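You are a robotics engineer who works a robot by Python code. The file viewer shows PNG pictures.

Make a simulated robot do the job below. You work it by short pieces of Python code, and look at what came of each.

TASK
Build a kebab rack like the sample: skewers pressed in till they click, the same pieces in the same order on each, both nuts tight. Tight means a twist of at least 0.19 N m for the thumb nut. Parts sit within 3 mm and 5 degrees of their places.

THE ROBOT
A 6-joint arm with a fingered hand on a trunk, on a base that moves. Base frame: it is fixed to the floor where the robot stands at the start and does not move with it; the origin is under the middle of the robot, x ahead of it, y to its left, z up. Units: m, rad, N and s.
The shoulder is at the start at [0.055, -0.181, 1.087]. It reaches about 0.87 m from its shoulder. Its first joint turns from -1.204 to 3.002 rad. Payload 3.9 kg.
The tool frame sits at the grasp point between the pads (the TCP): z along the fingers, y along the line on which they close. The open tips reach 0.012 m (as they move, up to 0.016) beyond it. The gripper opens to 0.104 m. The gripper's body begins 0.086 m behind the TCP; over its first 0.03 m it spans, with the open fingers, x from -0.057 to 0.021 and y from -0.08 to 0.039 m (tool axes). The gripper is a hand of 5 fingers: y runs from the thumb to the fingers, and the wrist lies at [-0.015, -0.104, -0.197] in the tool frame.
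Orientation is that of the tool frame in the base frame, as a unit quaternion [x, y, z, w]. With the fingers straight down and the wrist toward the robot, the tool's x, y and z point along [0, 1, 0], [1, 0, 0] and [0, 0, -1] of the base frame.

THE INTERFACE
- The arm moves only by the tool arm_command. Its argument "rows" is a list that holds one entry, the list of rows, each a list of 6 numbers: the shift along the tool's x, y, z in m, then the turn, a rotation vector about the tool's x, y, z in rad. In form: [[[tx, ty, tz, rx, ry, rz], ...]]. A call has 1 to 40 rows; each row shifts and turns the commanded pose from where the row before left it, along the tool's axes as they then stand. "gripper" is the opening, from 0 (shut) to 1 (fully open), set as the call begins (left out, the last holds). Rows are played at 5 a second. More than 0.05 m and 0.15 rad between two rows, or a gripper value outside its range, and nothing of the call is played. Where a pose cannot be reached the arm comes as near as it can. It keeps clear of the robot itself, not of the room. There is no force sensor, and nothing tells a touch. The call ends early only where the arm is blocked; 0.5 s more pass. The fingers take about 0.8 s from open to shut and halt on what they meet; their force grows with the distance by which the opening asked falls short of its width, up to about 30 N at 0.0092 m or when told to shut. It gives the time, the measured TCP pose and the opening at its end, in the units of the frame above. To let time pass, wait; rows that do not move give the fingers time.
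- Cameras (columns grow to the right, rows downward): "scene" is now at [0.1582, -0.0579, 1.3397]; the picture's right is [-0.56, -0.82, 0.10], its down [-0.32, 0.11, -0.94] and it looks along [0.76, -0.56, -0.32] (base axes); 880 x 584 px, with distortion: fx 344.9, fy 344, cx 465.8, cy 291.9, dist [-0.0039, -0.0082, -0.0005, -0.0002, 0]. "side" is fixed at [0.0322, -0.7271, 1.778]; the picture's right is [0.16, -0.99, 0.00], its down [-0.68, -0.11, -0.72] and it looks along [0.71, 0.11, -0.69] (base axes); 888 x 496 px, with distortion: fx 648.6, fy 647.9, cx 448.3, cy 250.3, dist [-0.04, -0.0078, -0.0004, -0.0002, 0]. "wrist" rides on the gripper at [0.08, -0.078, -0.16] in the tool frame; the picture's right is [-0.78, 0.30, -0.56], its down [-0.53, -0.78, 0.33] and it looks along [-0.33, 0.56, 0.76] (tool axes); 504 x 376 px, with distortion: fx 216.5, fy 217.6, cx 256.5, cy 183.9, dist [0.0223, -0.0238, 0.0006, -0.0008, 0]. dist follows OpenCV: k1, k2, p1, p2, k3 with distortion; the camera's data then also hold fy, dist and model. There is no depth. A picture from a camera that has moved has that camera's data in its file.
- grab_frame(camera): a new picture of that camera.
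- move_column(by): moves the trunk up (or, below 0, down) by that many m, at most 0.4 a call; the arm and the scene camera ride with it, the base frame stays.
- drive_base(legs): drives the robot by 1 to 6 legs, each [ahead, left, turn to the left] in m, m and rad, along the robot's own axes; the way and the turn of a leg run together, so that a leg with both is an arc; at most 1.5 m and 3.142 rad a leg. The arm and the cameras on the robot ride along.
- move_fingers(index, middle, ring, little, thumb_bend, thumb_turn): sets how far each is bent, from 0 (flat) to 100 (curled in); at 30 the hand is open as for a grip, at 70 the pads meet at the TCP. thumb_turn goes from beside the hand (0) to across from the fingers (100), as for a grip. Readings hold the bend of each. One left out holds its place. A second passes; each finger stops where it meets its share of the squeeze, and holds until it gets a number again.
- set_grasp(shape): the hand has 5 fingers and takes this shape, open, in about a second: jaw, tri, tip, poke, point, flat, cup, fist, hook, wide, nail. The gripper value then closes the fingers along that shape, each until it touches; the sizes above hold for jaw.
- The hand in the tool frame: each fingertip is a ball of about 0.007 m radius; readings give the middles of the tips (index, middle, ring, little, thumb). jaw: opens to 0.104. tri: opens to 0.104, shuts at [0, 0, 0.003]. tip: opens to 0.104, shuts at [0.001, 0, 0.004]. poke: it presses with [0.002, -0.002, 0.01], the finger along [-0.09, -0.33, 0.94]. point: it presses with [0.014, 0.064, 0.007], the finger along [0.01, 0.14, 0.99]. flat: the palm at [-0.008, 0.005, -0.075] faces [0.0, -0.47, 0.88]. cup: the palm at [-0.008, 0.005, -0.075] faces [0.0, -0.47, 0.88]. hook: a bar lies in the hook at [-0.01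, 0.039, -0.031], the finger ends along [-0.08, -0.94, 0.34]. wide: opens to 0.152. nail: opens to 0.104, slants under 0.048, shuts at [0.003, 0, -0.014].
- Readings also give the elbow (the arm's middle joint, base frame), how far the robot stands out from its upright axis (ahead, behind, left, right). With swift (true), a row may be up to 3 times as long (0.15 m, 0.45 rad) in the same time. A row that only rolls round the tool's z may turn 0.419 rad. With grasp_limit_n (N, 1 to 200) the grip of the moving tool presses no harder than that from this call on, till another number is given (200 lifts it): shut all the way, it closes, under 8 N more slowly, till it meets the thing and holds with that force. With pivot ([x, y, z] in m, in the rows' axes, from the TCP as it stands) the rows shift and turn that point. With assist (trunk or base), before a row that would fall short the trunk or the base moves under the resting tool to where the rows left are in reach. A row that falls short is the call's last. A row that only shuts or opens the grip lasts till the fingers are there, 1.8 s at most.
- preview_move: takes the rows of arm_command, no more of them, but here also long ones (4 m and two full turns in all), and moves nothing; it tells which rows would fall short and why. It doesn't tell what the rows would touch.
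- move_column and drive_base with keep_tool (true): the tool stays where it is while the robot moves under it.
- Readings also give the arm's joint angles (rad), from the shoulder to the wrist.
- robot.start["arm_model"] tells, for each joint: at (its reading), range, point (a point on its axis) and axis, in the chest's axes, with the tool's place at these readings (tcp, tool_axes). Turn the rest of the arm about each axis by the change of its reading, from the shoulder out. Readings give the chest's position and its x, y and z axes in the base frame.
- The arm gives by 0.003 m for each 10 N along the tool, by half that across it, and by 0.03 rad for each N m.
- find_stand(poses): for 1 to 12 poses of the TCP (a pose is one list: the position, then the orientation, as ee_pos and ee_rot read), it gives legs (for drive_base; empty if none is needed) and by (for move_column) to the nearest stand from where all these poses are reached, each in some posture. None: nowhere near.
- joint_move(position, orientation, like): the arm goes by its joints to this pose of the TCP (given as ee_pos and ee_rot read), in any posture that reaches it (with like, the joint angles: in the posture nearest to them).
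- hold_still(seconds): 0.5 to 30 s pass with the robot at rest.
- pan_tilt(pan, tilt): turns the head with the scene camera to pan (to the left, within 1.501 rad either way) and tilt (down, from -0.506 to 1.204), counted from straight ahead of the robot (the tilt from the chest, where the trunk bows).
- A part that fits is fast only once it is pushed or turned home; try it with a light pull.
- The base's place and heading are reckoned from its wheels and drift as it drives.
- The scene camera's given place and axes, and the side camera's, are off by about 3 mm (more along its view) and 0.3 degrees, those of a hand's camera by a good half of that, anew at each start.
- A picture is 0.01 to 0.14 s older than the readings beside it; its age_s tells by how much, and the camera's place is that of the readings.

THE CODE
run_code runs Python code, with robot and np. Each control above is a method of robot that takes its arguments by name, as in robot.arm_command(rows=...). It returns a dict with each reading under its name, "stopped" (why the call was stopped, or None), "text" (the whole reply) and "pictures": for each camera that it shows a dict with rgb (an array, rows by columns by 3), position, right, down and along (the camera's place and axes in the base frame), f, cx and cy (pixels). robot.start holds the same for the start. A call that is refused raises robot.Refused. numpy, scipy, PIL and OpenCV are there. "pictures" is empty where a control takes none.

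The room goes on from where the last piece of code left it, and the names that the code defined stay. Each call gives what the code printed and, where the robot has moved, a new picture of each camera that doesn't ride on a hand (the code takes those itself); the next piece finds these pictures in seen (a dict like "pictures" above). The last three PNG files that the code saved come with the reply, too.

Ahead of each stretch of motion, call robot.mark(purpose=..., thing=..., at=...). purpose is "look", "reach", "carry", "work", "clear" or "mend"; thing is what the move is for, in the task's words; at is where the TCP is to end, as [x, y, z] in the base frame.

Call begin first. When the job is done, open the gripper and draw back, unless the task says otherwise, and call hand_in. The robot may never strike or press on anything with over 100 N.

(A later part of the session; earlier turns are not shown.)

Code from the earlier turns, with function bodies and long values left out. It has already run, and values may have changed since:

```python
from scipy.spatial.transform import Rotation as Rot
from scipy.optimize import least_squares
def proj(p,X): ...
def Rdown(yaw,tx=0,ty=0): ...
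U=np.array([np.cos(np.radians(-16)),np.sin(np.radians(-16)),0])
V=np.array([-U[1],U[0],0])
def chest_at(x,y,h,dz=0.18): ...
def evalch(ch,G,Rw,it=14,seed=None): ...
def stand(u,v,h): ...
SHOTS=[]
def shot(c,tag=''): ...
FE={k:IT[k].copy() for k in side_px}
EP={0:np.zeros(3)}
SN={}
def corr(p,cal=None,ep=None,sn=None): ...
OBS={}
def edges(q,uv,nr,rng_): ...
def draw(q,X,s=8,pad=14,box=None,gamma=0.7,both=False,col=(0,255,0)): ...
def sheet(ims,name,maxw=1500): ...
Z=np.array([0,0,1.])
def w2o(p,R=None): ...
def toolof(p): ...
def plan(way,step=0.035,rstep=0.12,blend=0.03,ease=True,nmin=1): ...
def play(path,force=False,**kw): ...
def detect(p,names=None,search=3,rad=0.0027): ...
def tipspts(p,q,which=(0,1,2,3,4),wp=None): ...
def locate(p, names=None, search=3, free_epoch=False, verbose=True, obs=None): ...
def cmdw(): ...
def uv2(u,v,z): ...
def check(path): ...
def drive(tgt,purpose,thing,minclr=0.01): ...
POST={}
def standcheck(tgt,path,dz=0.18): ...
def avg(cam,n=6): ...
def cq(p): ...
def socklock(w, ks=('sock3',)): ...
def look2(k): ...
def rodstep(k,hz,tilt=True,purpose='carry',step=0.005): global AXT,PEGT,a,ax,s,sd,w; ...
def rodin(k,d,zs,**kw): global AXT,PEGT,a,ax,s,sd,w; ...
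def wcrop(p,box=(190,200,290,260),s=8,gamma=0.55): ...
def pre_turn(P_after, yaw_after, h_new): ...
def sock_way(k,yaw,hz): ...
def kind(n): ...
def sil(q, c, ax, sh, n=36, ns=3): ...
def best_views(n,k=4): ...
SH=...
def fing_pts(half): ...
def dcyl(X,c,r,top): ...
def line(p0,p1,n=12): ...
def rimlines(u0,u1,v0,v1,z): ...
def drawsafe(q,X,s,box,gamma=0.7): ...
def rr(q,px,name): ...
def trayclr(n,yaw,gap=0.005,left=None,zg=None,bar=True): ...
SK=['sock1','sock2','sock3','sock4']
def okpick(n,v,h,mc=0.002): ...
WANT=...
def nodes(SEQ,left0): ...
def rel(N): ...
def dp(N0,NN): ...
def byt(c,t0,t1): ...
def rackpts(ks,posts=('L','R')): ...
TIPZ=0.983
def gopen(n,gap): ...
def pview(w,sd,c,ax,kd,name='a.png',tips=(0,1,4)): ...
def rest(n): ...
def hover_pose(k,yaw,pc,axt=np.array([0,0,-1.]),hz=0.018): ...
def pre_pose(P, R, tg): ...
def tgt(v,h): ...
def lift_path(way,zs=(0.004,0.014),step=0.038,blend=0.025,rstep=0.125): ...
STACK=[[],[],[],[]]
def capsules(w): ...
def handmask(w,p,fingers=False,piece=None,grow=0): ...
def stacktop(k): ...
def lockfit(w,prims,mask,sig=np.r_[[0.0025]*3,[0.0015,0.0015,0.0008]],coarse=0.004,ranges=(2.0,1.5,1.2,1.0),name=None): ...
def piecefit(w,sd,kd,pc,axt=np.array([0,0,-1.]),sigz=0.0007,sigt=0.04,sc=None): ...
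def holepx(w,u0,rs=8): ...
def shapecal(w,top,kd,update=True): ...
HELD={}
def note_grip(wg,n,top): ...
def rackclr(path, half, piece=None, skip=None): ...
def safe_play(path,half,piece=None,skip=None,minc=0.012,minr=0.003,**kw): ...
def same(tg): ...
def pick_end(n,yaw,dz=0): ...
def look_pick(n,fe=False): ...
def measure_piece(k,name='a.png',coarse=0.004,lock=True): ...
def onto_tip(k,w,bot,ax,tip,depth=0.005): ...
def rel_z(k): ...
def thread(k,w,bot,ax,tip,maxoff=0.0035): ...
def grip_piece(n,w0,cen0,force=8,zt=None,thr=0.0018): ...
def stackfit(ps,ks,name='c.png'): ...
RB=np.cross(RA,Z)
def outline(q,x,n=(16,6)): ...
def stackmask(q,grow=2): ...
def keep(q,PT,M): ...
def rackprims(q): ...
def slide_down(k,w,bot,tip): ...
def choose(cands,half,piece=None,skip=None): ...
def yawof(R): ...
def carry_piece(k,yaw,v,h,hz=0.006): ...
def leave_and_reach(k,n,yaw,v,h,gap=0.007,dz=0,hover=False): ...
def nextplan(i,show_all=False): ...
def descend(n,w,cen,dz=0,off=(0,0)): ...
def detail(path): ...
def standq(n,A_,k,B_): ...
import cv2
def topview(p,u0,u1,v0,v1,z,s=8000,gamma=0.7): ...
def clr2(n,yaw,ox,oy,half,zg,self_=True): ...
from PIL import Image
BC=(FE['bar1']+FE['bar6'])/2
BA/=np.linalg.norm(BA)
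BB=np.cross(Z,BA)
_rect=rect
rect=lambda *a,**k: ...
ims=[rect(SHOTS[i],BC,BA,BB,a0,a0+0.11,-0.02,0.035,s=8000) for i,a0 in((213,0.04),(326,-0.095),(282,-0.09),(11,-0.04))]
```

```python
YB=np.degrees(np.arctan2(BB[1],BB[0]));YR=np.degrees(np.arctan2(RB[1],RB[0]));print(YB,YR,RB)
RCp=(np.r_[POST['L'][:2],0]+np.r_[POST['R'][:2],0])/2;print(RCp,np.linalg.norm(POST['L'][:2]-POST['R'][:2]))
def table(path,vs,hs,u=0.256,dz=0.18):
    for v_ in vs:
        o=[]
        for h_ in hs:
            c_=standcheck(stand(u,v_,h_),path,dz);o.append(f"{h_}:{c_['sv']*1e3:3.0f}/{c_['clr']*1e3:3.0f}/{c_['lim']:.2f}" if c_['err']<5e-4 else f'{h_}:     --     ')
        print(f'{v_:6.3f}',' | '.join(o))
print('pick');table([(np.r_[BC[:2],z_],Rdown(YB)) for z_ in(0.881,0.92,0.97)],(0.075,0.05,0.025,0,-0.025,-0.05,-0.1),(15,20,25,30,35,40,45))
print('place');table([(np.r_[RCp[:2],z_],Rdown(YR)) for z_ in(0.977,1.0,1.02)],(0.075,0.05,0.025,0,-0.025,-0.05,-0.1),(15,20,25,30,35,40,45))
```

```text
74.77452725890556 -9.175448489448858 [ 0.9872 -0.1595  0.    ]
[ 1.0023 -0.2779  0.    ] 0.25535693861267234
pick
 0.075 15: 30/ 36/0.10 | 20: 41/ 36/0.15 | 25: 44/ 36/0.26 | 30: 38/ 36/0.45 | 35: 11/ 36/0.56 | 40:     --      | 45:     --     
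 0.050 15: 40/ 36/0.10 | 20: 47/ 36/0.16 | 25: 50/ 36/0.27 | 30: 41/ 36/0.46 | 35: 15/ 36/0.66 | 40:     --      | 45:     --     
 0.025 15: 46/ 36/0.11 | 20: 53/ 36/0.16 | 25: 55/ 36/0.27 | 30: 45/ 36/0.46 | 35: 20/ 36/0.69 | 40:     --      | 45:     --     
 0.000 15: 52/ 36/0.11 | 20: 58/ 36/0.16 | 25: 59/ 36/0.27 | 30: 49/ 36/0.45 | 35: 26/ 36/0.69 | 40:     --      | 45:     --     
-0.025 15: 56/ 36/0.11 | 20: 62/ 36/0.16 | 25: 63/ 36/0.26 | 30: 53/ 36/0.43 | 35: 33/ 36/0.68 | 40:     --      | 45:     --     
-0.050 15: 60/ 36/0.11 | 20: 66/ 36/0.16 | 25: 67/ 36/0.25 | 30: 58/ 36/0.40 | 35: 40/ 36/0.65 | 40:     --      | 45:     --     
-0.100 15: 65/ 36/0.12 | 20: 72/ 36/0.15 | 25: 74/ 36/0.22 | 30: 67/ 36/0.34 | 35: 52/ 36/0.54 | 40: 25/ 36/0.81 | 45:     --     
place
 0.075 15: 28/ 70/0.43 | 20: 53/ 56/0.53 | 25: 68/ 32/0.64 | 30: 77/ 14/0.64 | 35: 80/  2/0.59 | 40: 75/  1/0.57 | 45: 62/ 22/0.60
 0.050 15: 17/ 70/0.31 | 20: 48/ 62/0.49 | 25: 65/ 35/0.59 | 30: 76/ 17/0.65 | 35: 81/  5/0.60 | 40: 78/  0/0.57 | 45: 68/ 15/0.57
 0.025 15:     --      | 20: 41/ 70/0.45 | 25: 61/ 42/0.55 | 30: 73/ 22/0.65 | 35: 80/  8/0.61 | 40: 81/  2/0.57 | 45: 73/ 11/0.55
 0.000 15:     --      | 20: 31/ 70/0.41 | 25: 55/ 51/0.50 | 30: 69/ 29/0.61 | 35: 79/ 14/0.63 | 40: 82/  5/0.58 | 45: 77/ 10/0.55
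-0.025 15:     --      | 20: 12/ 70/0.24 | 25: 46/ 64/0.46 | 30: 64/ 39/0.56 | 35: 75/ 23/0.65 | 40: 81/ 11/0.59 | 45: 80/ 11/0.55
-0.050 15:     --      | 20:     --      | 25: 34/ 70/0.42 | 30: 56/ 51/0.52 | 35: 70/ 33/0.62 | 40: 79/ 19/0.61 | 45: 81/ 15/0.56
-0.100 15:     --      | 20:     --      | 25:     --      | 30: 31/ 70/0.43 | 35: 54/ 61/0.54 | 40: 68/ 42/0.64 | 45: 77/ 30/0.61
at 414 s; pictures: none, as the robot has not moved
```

```python
def yawrange(P,v_,h_,u=0.256,dz=0.18,svmin=0.035,clrmin=0.015,limmin=0.08,ys=np.arange(-120,181,5)):
    tg=stand(u,v_,h_);ch=chest_at(tg[0],tg[1],np.degrees(tg[2]),dz)
    Q,e,sv,c,m,pw=evalch(ch,[np.array(P)]*len(ys),[Rdown(y_) for y_ in ys],30)
    ok=(e<5e-4)&(sv>=svmin)&(c>=clrmin)&(m>=limmin);best=(0,0,0);s=None
    for i in range(len(ys)+1):
        good=i<len(ys) and ok[i] and (s is None or np.abs(Q[i]-Q[i-1]).max()<0.3)
        if good and s is None: s=i
        if not good and s is not None:
            if ys[i-1]-ys[s]>best[0]: best=(ys[i-1]-ys[s],ys[s],ys[i-1])
            s=i if (i<len(ys) and ok[i]) else None
    return best
for nm in 'LR':
  for dz in(0.18,0.25):
    print('post',nm,'dz',dz)
    for v_ in(0.2,0.15,0.1,0.05,0,-0.05,-0.1,-0.15):
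        print(f'{v_:5.2f}',' | '.join(f"{h_}:{b_[1]:4d}..{b_[2]:4d}" if b_[0] else f'{h_}:    --    ' for h_ in(10,20,25,30,35,40,45,50,55,60) for b_ in[yawrange(np.r_[POST[nm][:2],0.988],v_,h_,dz=dz)]))
```

```text
post L dz 0.18
 0.20 10:    --     | 20: -50..  25 | 25: -60..  35 | 30: -70..  40 | 35: -80..  50 | 40: -90..  55 | 45: -95..  55 | 50:-100.. -10 | 55: -90.. -45 | 60: -80.. -75
 0.15 10:    --     | 20: -40..  20 | 25: -50..  35 | 30: -60..  40 | 35: -70..  50 | 40: -80..  55 | 45: -85.. -10 | 50: -95.. -25 | 55:-100.. -20 | 60: -75.. -50
 0.10 10:    --     | 20: -20..  10 | 25: -40..  30 | 30: -50..  40 | 35: -60..  45 | 40: -70..  55 | 45: -80..  -5 | 50: -85.. -25 | 55:  -5..  65 | 60: -95.. -25
 0.05 10:    --     | 20:    --     | 25: -20..  15 | 30: -35..  30 | 35: -45..  40 | 40: -55..  50 | 45: -65..   0 | 50: -75.. -20 | 55: -80.. -30 | 60: -10..  65
 0.00 10:    --     | 20:    --     | 25:    --     | 30: -10..  15 | 35: -30..  35 | 40: -40..  45 | 45: -50..  50 | 50: -60.. -10 | 55: -70.. -25 | 60:  10..  65
-0.05 10:    --     | 20:    --     | 25:    --     | 30:    --     | 35:    --     | 40: -20..  30 | 45: -35..  45 | 50: -45..  50 | 55: -55.. -15 | 60:  25..  65
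-0.10 10:    --     | 20:    --     | 25:    --     | 30:    --     | 35:    --     | 40:    --     | 45: -10..  25 | 50: -25..  40 | 55: -35..  50 | 60: -45..  -5
-0.15 10:    --     | 20:    --     | 25:    --     | 30:    --     | 35:    --     | 40:    --     | 45:    --     | 50:    --     | 55: -10..  30 | 60: -25..  45
post L dz 0.25
 0.20 10:    --     | 20: -30..   5 | 25: -45..  20 | 30: -60..  30 | 35: -70..  40 | 40: -75..  45 | 45: -85..  50 | 50: -90..  50 | 55: -95.. -20 | 60:-100.. -50
 0.15 10:    --     | 20:    --     | 25: -35..  15 | 30: -50..  30 | 35: -60..  40 | 40: -70..  45 | 45: -75..  50 | 50: -85..  55 | 55: -90..  55 | 60: -95.. -25
 0.10 10:    --     | 20:    --     | 25: -15..   5 | 30: -35..  25 | 35: -45..  35 | 40: -55..  45 | 45: -65..  50 | 50: -75..  55 | 55: -80..  60 | 60: -85..  60
 0.05 10:    --     | 20:    --     | 25:    --     | 30: -10..  10 | 35: -30..  25 | 40: -45..  40 | 45: -55..  45 | 50: -60..  55 | 55: -70..  60 | 60: -75..  60
 0.00 10:    --     | 20:    --     | 25:    --     | 30:    --     | 35:    --     | 40: -25..  30 | 45: -40..  40 | 50: -50..  50 | 55: -55..  55 | 60: -65..  60
-0.05 10:    --     | 20:    --     | 25:    --     | 30:    --     | 35:    --     | 40:    --     | 45: -15..  25 | 50: -30..  40 | 55: -40..  45 | 60: -50..  55
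-0.10 10:    --     | 20:    --     | 25:    --     | 30:    --     | 35:    --     | 40:    --     | 45:    --     | 50:   0..  15 | 55: -20..  35 | 60: -30..  45
-0.15 10:    --     | 20:    --     | 25:    --     | 30:    --     | 35:    --     | 40:    --     | 45:    --     | 50:    --     | 55:    --     | 60:  -5..  25
post R dz 0.18
 0.20 10:    --     | 20:    --     | 25: -45.. -25 | 30: -60.. -15 | 35: -70.. -10 | 40: -75.. -30 | 45:    --     | 50:    --     | 55:    --     | 60:    --    
 0.15 10:    --     | 20:    --     | 25: -55.. -10 | 30: -65..   0 | 35: -75..   5 | 40: -80..   0 | 45: -85.. -50 | 50:    --     | 55:    --     | 60:    --    
 0.10 10:    --     | 20: -40.. -10 | 25: -55..   0 | 30: -65..  10 | 35: -75..  15 | 40: -80..  15 | 45: -85.. -30 | 50: -90.. -65 | 55:    --     | 60:    --    
 0.05 10:    --     | 20: -40..  -5 | 25: -55..  10 | 30: -65..  20 | 35: -75..  25 | 40: -80..  25 | 45: -85..  20 | 50: -90.. -45 | 55: -90.. -80 | 60:    --    
 0.00 10:    --     | 20: -30..  -5 | 25: -50..  10 | 30: -60..  20 | 35: -70..  30 | 40: -75..  35 | 45: -85..  35 | 50: -90.. -20 | 55: -95.. -55 | 60:    --    
-0.05 10:    --     | 20:    --     | 25: -40..  10 | 30: -55..  25 | 35: -65..  30 | 40: -70..  35 | 45: -80..  40 | 50: -85..  40 | 55: -90.. -35 | 60: -95.. -65
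-0.10 10:    --     | 20:    --     | 25: -25..   5 | 30: -45..  20 | 35: -55..  30 | 40: -65..  40 | 45: -70..  45 | 50: -80..  45 | 55: -85..   5 | 60: -90.. -40
-0.15 10:    --     | 20:    --     | 25:    --     | 30: -30..  15 | 35: -45..  30 | 40: -55..  35 | 45: -60..  45 | 50: -70..  50 | 55: -75..  50 | 60: -85.. -10
post R dz 0.25
 0.20 10:    --     | 20:    --     | 25:    --     | 30:    --     | 35: -50.. -25 | 40: -60.. -20 | 45: -65.. -40 | 50:    --     | 55:    --     | 60:    --    
 0.15 10:    --     | 20:    --     | 25:    --     | 30: -45.. -15 | 35: -60..  -5 | 40: -65..   0 | 45: -75.. -15 | 50: -75.. -60 | 55:    --     | 60:    --    
 0.10 10:    --     | 20:    --     | 25:    --     | 30: -50..  -5 | 35: -60..   5 | 40: -70..  10 | 45: -75..  10 | 50: -80.. -35 | 55:    --     | 60:    --    
 0.05 10:    --     | 20:    --     | 25: -25.. -15 | 30: -50..   5 | 35: -60..  15 | 40: -70..  20 | 45: -75..  20 | 50: -80..  -5 | 55: -85.. -50 | 60:    --    
 0.00 10:    --     | 20:    --     | 25:    --     | 30: -45..   5 | 35: -55..  15 | 40: -65..  25 | 45: -75..  30 | 50: -80..  30 | 55: -85.. -30 | 60: -85.. -60
-0.05 10:    --     | 20:    --     | 25:    --     | 30: -35..   5 | 35: -50..  20 | 40: -60..  25 | 45: -70..  35 | 50: -75..  35 | 55: -80..  30 | 60: -85.. -40
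-0.10 10:    --     | 20:    --     | 25:    --     | 30: -15..  -5 | 35: -40..  15 | 40: -50..  25 | 45: -60..  35 | 50: -70..  40 | 55: -75..  40 | 60: -80.. -10
-0.15 10:    --     | 20:    --     | 25:    --     | 30:    --     | 35: -20..  10 | 40: -40..  25 | 45: -50..  30 | 50: -60..  40 | 55: -65..  45 | 60: -70..  45
at 414 s; pictures: none, as the robot has not moved
```

```python
kd=HELD['kd'];STACK[1].append(kd);HELD['stacked']=HELD['n'];print(STACK==WANT if isinstance(WANT,list) else WANT,STACK)
g_rel=(2*SH[kd][0]+0.007)/0.104;cp,cR=cmdw();path=[w2o(cp,cR)]+plan([w2o(np.r_[cp[:2],1.014],cR)],step=0.035)
tg=stand(0.256,0.0,28);
robot.mark(purpose='clear',thing='purple piece',at=[float(a_) for a_ in path[-1][0]])
r=safe_play(path,g_rel*0.052+0.007,skip=1,gripper=g_rel)
sc=drive(tg,'reach','top bar')
cp,cR=cmdw();Rg=Rdown(YB);pe=np.r_[BC[:2],0.881]-0.002*BB;y0=yawof(cR);C=[]
for u_,v_ in((1.0,-0.13),(0.97,-0.16),(0.94,-0.18),(0.95,-0.2)):
    for f in(0.3,0.45,0.6):
        C.append(plan([w2o(*a_) for a_ in [(uv2(u_,v_,1.014),Rdown(y0+(YB-y0)*f)),(pe+[0,0,0.05],Rg),(pe+[0,0,0.017],Rg)]],step=0.04,blend=0.025,rstep=0.125))
path=choose(C,0.022);print(check(path),rackclr(path,0.022),len(path))
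```

```text
True [['brown', 'white', 'purple', 'yellow'], ['green', 'red', 'yellow', 'purple'], ['purple', 'green', 'white', 'brown'], ['yellow', 'brown', 'green', 'red']]
rack gap 0.0162 t=415.5 rows=4 {'err': 0.0, 'sv': 0.054, 'clr': 0.055, 'lim': 0.63, 'dq': 0.07} world [ 1.0071 -0.2517  1.014 ] err mm [-1.6  0.8  0. ] mrad [-2.  1.  0.] w 0.0431
shot 400: n=2 med=0.38 sn [-0.9 -1.9 -0.   0.   0.   0.2] ep [  2.8  12.5 -11.8] out ['nutB']
t=417.3 drive [ 0.06   0.083 -0.206] clr 0.062 base u,v,h 0.2582 0.0102 27.01 tcp [ 1.0036 -0.3139  1.014 ]
{'err': 0.0, 'sv': 0.055, 'clr': 0.039, 'lim': 0.38, 'dq': 0.18} 0.0198 14
at 417 s; pictures: scene, side
```

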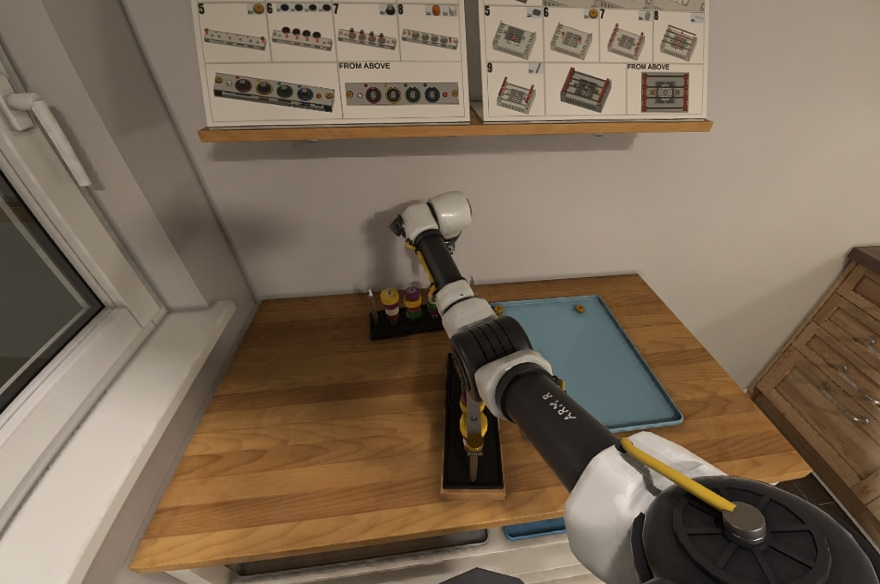

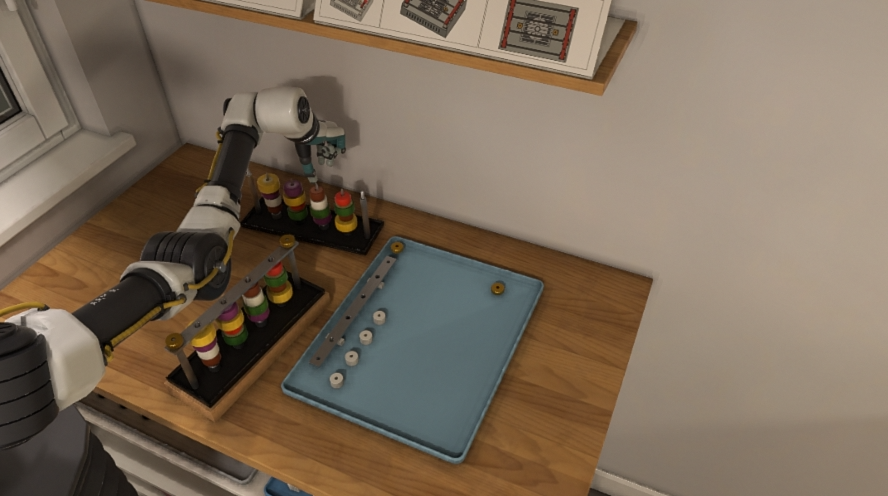

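```python
w=avg('wrist',3);X=lockfit(w,rackprims,handmask(w,w,True),coarse=0.012)
print(OBS[sc['i']].keys(),EP[max(EP)-1],EP[max(EP)])
q=corr(sc);P_=np.array([FE[k_] for k_ in FE if 'sock' not in k_]+[np.r_[POST['L'][:2],0.9875],np.r_[POST['R'][:2],0.9875]]+[np.r_[FE[s_][:2],TIPZ] for s_ in SK])
sheet([draw(corr(w),X,2,8,gamma=0.6),draw(q,P_,5,12,gamma=0.6)],'a.png',1900)
```

```text
lock [-2.9 -1.3  4.7 -1.4 -1.2  0.2] n 88 mad 0.45
dict_keys(['nutA', 'cup1']) [ 0.0027  0.0015 -0.003 ] [ 0.0028  0.0125 -0.0118]
at 417 s; pictures: a.png
```

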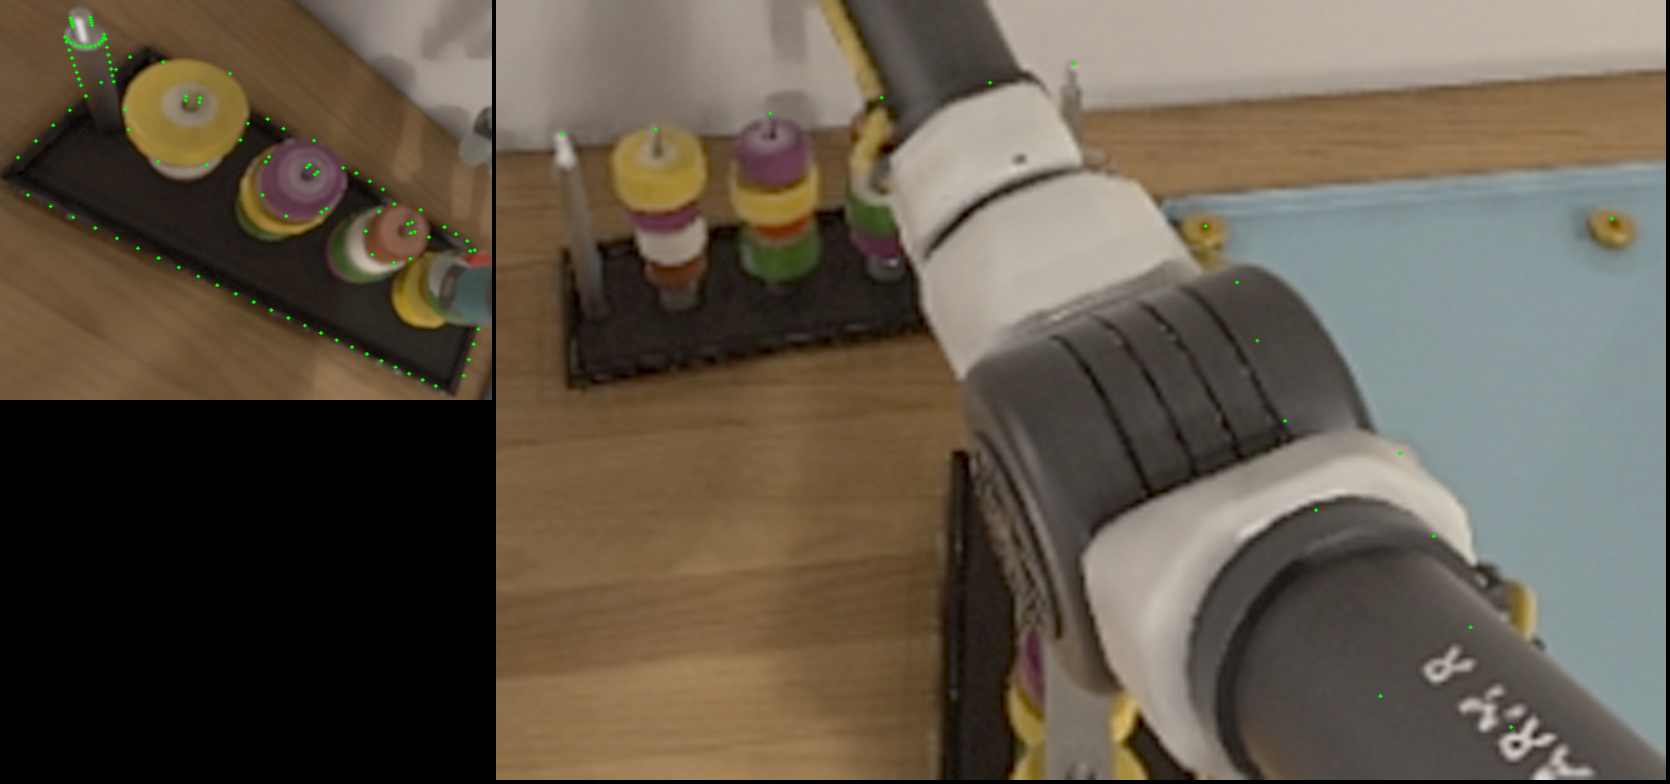

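```python
o_={k_:v_ for k_,v_ in detect(sc,search=2.5).items() if k_ in('nutA','nutB')};EP[max(EP)]=(EP[max(EP)]+EP[max(EP)-1])/2;locate(sc,obs=o_,free_epoch=True)
w=avg('wrist',2);X=lockfit(w,rackprims,handmask(w,w,True),coarse=0.012)
cp,cR=cmdw();y0=yawof(cR);C=[]
for u_,v_ in((1.0,-0.13),(0.97,-0.16),(0.94,-0.18),(0.95,-0.2)):
    for f in(0.3,0.45,0.6):
        C.append(plan([w2o(*a_) for a_ in [(uv2(u_,v_,1.014),Rdown(y0+(YB-y0)*f)),(pe+[0,0,0.05],Rg),(pe+[0,0,0.017],Rg)]],step=0.04,blend=0.025,rstep=0.125))
path=choose(C,0.022);robot.mark(purpose='reach',thing='top bar',at=[float(a_) for a_ in w2o(pe)])
r=safe_play(path,0.022,gripper=0.28);print(r['fingertips'])
w=avg('wrist',3);locate(w,[k_ for k_ in FE if 'sock' not in k_]);q=corr(w)
P_=np.vstack([[FE[k_] for k_ in FE if 'sock' not in k_],tipspts(w,q,(0,1,4))])
sheet([wcrop(w,(60,20,460,376),2.5,0.6),wcrop(shot('scene'),(470,290,600,440),6,0.7)],'a.png',1900)
```

```text
shot 400: n=2 med=0.09 sn [-0.3  0.2  0.1 -0.  -0.  -0. ] ep [ 2.1  2.1 -0.3] out []
lock [-3.1 -1.3  1.5 -2.8  0.6  0.1] n 95 mad 0.44
rack gap 0.0199 t=421.1 rows=14 {'err': 0.0, 'sv': 0.056, 'clr': 0.039, 'lim': 0.4, 'dq': 0.18} world [ 0.779  -0.4355  0.8981] err mm [-1.  -1.   0.1] mrad [ 2. -0. -5.] w 0.0295
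[[0.0098, 0.0217, 0.0038], [-0.0086, 0.0214, 0.0037], [-0.0247, -0.0075, -0.0552], [-0.0358, -0.0082, -0.0618], [-0.0003, -0.0217, 0.003]]
shot 403: n=3 med=0.78 sn [ 1.  -1.3 -2.   0.9  0.5  0.6] ep [ 2.1  2.1 -0.3] out ['bar3', 'cup3']
at 421 s; pictures: scene, side, a.png
```

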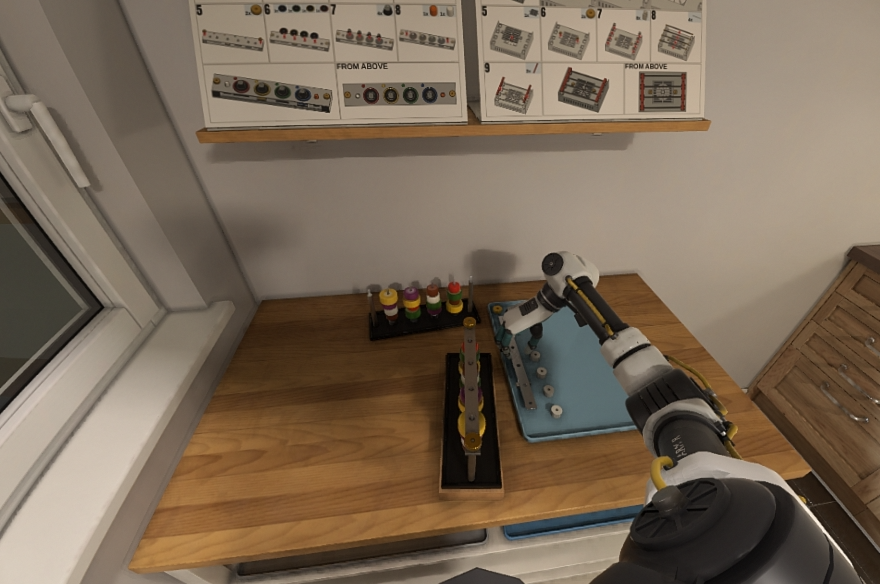

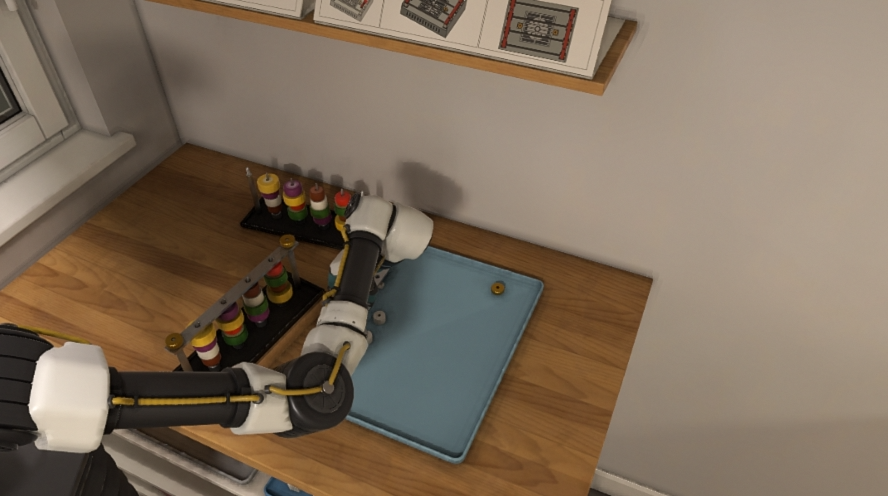

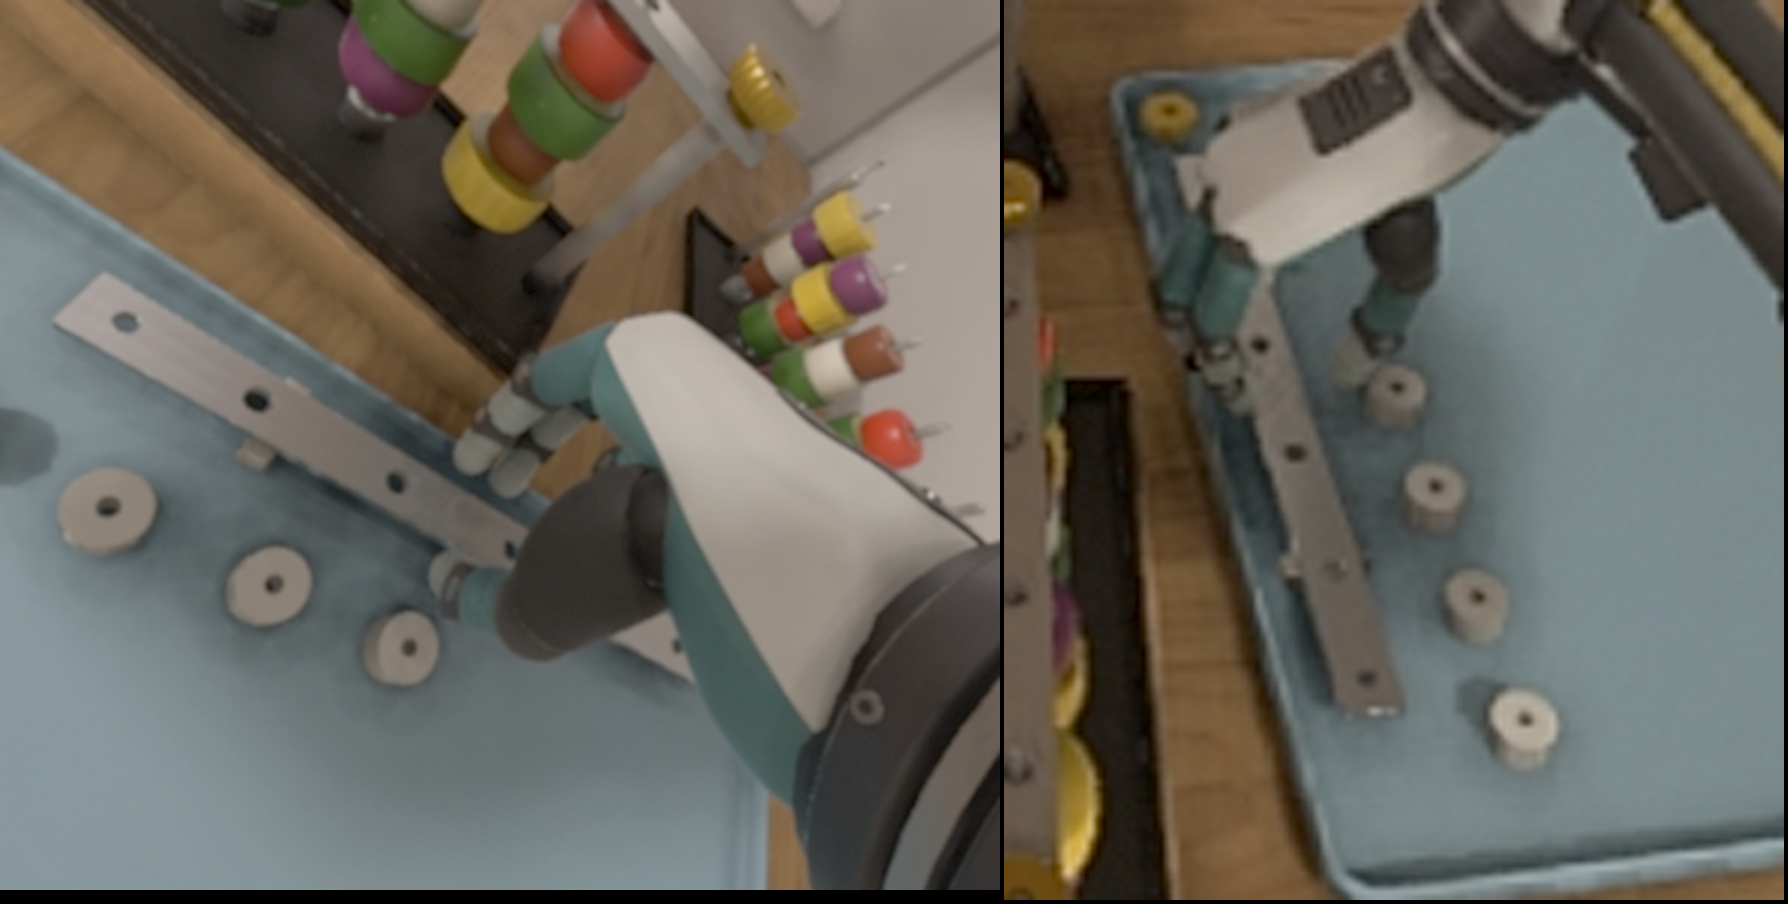

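```python
BW,BL,BT=0.011,0.143,0.0045;HA=np.array([-0.128,-0.084,-0.028,0.028,0.084,0.128]);HR=np.array([.0033,.0045,.0045,.0045,.0045,.0033])
def barmodel(q,C,A,B,N,holes=True,side=True,na=40,bt=None):
    # C = middle of the top face
    bt=bt or BT;X=[];T=[];a=np.linspace(-BL+0.003,BL-0.003,na);rel=q['position']-C
    for sg in(1,-1):
        X.append(C+a[:,None]*A+sg*BW*B);T.append(np.tile(A,(na,1)))
        if side and sg*(rel@B)>BW+0.02: X.append(C+a[:,None]*A+sg*BW*B-bt*N);T.append(np.tile(A,(na,1)))
        b=np.linspace(-0.008,0.008,5);X.append(C+sg*BL*A+b[:,None]*B);T.append(np.tile(B,(5,1)))
    if holes:
        t=np.linspace(0,2*np.pi,12,endpoint=False)[:,None]
        for a_,r_ in zip(HA,HR): X.append(C+a_*A+r_*(np.cos(t)*A+np.sin(t)*B));T.append(-np.sin(t)*A+np.cos(t)*B)
    return np.vstack(X),np.vstack(T)
def trayprims(q):
    X,T=barmodel(q,BC,BA,BB,Z,side=False);t=np.linspace(0,2*np.pi,16,endpoint=False)[:,None]
    for k_ in('cup1','cup2','cup3','cup4'):
        x_,t_=sil(q,FE[k_]-[0,0,0.0065],Z,[0.012,0.0065,0.0006,0.0006],n=16,ns=0);X=np.vstack([X,x_]);T=np.vstack([T,t_])
    return X,T
print(SH['white'])
X=lockfit(w,trayprims,handmask(w,w,True),coarse=0.003,sig=np.r_[[0.003]*3,[0.002,0.002,0.0015]]);tp,tR=toolof(w)
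print('TCP rel bar a,b,z',np.round([(tp-BC)@BA*1e3,(tp-BC)@BB*1e3,(tp-BC)[2]*1e3],1),'yaw',yawof(tR)-YB,'tilt',tR[:,2].round(3))
sheet([draw(corr(w),X,4,8,gamma=0.6)],'a.png',1900);sheet([wcrop(w,(300,10,400,100),10,0.6),wcrop(w,(330,70,470,250),5,0.6)],'b.png',1900)
```

```text
[0.0166, 0.0097, 0.0012, 0.0012]
lock [-1.3  0.5  0.2  0.6 -0.6  1.5] n 113 mad 0.33
TCP rel bar a,b,z [-1.1 -3.3 19.1] yaw -0.3909164426684555 tilt [-0.001  0.002 -1.   ]
at 421 s; pictures: a.png, b.png
```

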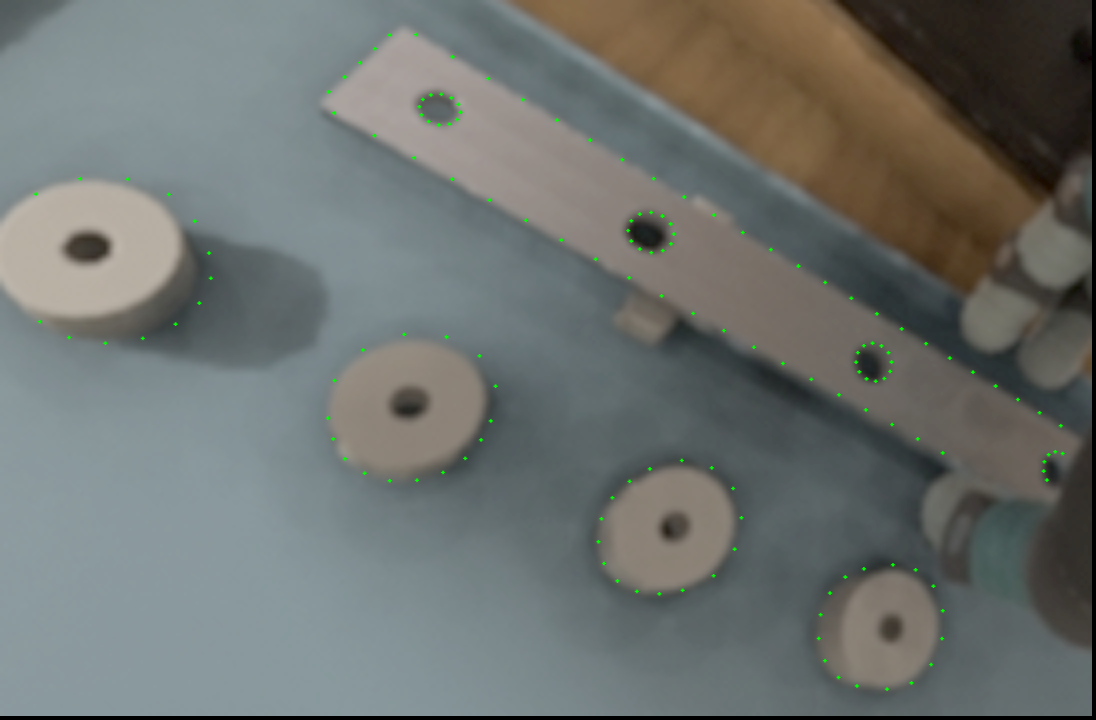

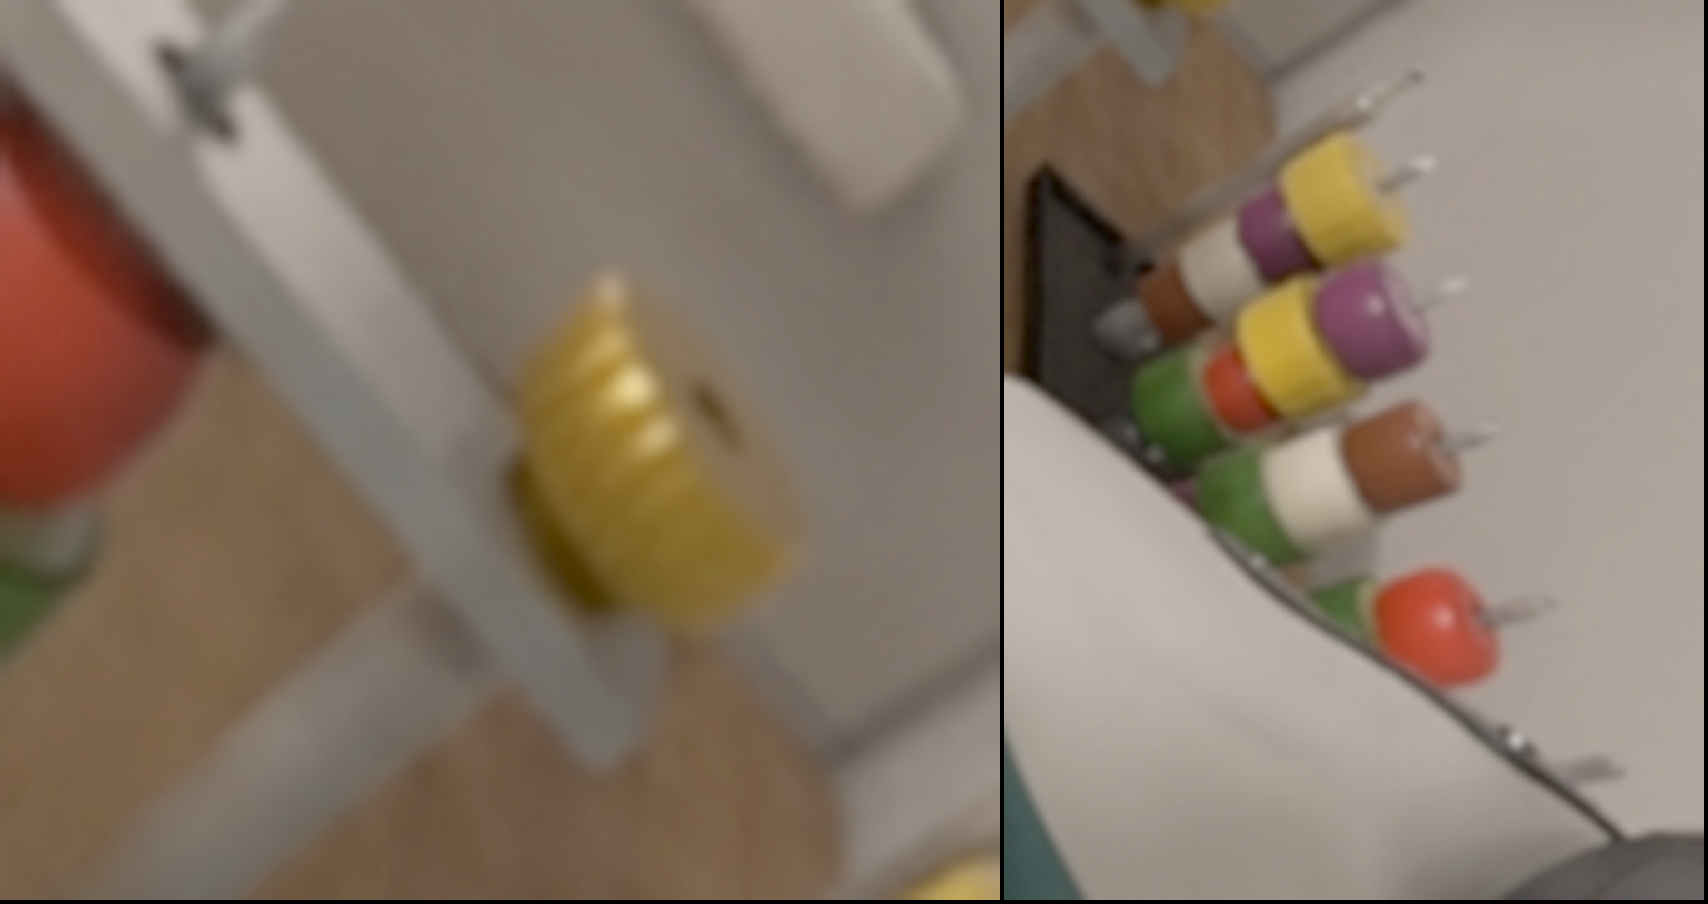

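```python
def fitfree(w,model,x0,sig,mask,ranges=(2.0,1.5,1.2,1.0)):
    # joint fit of picture pose (6) and model parameters
    sg=np.r_[[0.003]*3,[0.002,0.002,0.0015],sig];x=np.r_[SN.get(w['i'],np.zeros(6)),x0];pri=np.r_[np.zeros(6),x0];H,W=mask.shape;w.setdefault('_c',{})
    for rg in ranges:
        q=corr(w,sn=x[:6]);X,T=model(x[6:],q);uv=proj(q,X);ok=(uv[:,0]>6)&(uv[:,0]<W-7)&(uv[:,1]>6)&(uv[:,1]<H-7);ok[ok]=~mask[uv[ok,1].round().astype(int),uv[ok,0].round().astype(int)]
        X,T,uv=X[ok],T[ok],uv[ok];t2=proj(q,X+T*1e-4)-uv;t2/=np.linalg.norm(t2,axis=1)[:,None];nr=np.c_[t2[:,1],-t2[:,0]];off,wt=edges(q,uv,nr,rg);e=uv+nr*off[:,None]
        def f(y):
            q_=corr(w,sn=y[:6]);r_=((proj(q_,model(y[6:],q)[0][ok])-e)*nr).sum(1);s_=0.3*rg
            return np.r_[np.sqrt(wt)*np.sign(r_)*s_*np.sqrt(np.log1p((r_/s_)**2))/0.4,(y-pri)/sg]
        so=least_squares(f,x,x_scale=sg,max_nfev=20);x=so.x
    SN[w['i']]=x[:6];sd_=np.sqrt(np.diag(np.linalg.inv(so.jac.T@so.jac)));q=corr(w);X=model(x[6:],q)[0][ok]
    print('fit',(x*1e3).round(2),'sd',(sd_*1e3).round(2),'mad',np.median(np.abs(((proj(q,X)-e)*nr).sum(1)[wt>0.2])).round(2));return x[6:],X
def m1(y,q):
    X,T=barmodel(q,BC,BA,BB,Z,side=True,bt=y[0]);t=np.linspace(0,2*np.pi,16,endpoint=False)[:,None]
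    for k_ in('cup1','cup2','cup3','cup4'):
        x_,t_=sil(q,FE[k_]-[0,0,0.0065],Z,[y[1],0.0065,0.0006,0.0006],n=16,ns=0);X=np.vstack([X,x_,FE[k_]+0.0028*(np.cos(t)*U+np.sin(t)*V)]);T=np.vstack([T,t_,-np.sin(t)*U+np.cos(t)*V])
    return X,T
y_,X=fitfree(w,m1,[0.004,0.0112],[0.001,0.001],handmask(w,w,True));tp,tR=toolof(w)
print('TCP rel bar a,b,z',np.round([(tp-BC)@BA*1e3,(tp-BC)@BB*1e3,(tp-BC)[2]*1e3],1),'yaw',yawof(tR)-YB,'tilt',tR[:,2].round(3))
sheet([draw(corr(w),X,6,8,gamma=0.6)],'a.png',1900)
```

```text
fit [-4.77 -1.4   1.25  0.94  0.67  0.32  1.23 10.99] sd [2.45 2.03 0.93 0.42 0.46 0.23 0.38 0.06] mad 0.32
TCP rel bar a,b,z [-0.7 -2.4 17.9] yaw -0.33010792146293966 tilt [ 0.001 -0.002 -1.   ]
at 421 s; pictures: a.png
```

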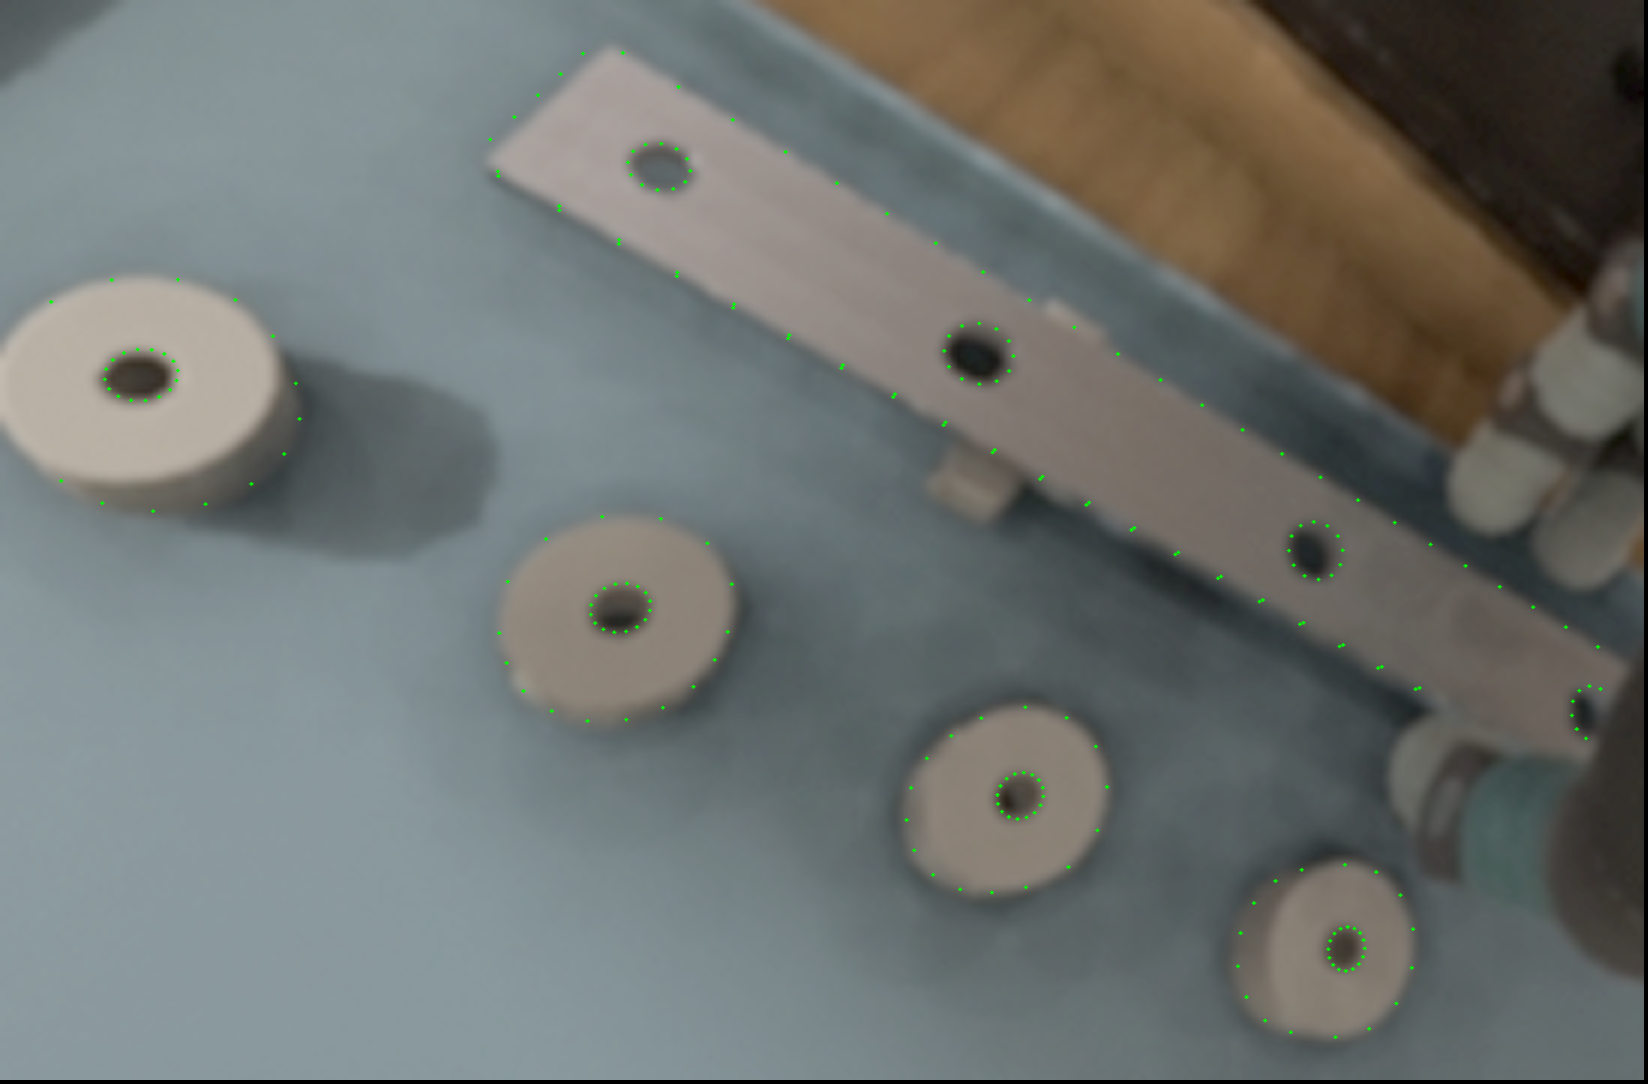

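```python
BL=0.142;BT=0.0047
cp,cR=cmdw();d=BA*0.0009+BB*0.0005+Z*(-0.0167);R1=Rot.from_rotvec([0,0,np.radians(0.35)]).as_matrix()@cR
path=[w2o(cp+np.r_[d[:2]*a_,d[2]*b_],R1) for a_,b_ in((0.8,0.2),(1,0.55),(1,0.85),(1,1))]
robot.mark(purpose='reach',thing='top bar',at=[float(a_) for a_ in path[-1][0]]);r=play(path);print(r['fingertips'],r['bend'])
def m2(y,q):
    X,T=barmodel(q,BC,BA,BB,Z,side=False);keep_=~((np.abs((X-BC)@BB+BW)<1e-5)&(np.abs(T@BA)>0.999));X,T=X[keep_],T[keep_];t=np.linspace(0,2*np.pi,16,endpoint=False)[:,None]
    for k_ in('cup1','cup2','cup3','cup4'):
        x_,t_=sil(q,FE[k_]-[0,0,0.0065],Z,[0.011,0.0065,0.0006,0.0006],n=16,ns=0);X=np.vstack([X,x_,FE[k_]+0.0028*(np.cos(t)*U+np.sin(t)*V)]);T=np.vstack([T,t_,-np.sin(t)*U+np.cos(t)*V])
    return X,T
w=avg('wrist',3);y_,X=fitfree(w,m2,[0.],[0.001],handmask(w,w,True));tp,tR=toolof(w)
print('TCP rel bar a,b,z',np.round([(tp-BC)@BA*1e3,(tp-BC)@BB*1e3,(tp-BC)[2]*1e3],1),'yaw',yawof(tR)-YB,'tilt',tR[:,2].round(3))
sheet([draw(corr(w),X,4,8,gamma=0.6),wcrop(avg('scene',3),(485,325,555,385),10,0.7)],'a.png',1900);sheet([wcrop(w,(190,150,310,290),7,0.6)],'b.png',1900)
```

```text
t=422.4 rows=4 {'err': 0.0, 'sv': 0.056, 'clr': 0.036, 'lim': 0.41, 'dq': 0.05} world [ 0.7807 -0.4351  0.8813] err mm [-0.3 -0.9 -0. ] mrad [ 4.  1. -6.] w 0.0295
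[[0.0098, 0.0217, 0.0038], [-0.0088, 0.0214, 0.0029], [-0.0247, -0.0075, -0.0552], [-0.0358, -0.0082, -0.0618], [-0.0003, -0.0217, 0.003]] [59.0, 60.0, 95.0, 96.0, 58.0, 100.0]
fit [-3.62 -1.87  1.86 -0.19  1.44 -0.36  0.  ] sd [2.4  2.05 0.93 0.39 0.41 0.18 1.  ] mad 0.4
TCP rel bar a,b,z [ 1.2 -1.9  2.3] yaw 0.06363452269781078 tilt [ 0.001  0.001 -1.   ]
at 422 s; pictures: scene, side, a.png, b.png
```

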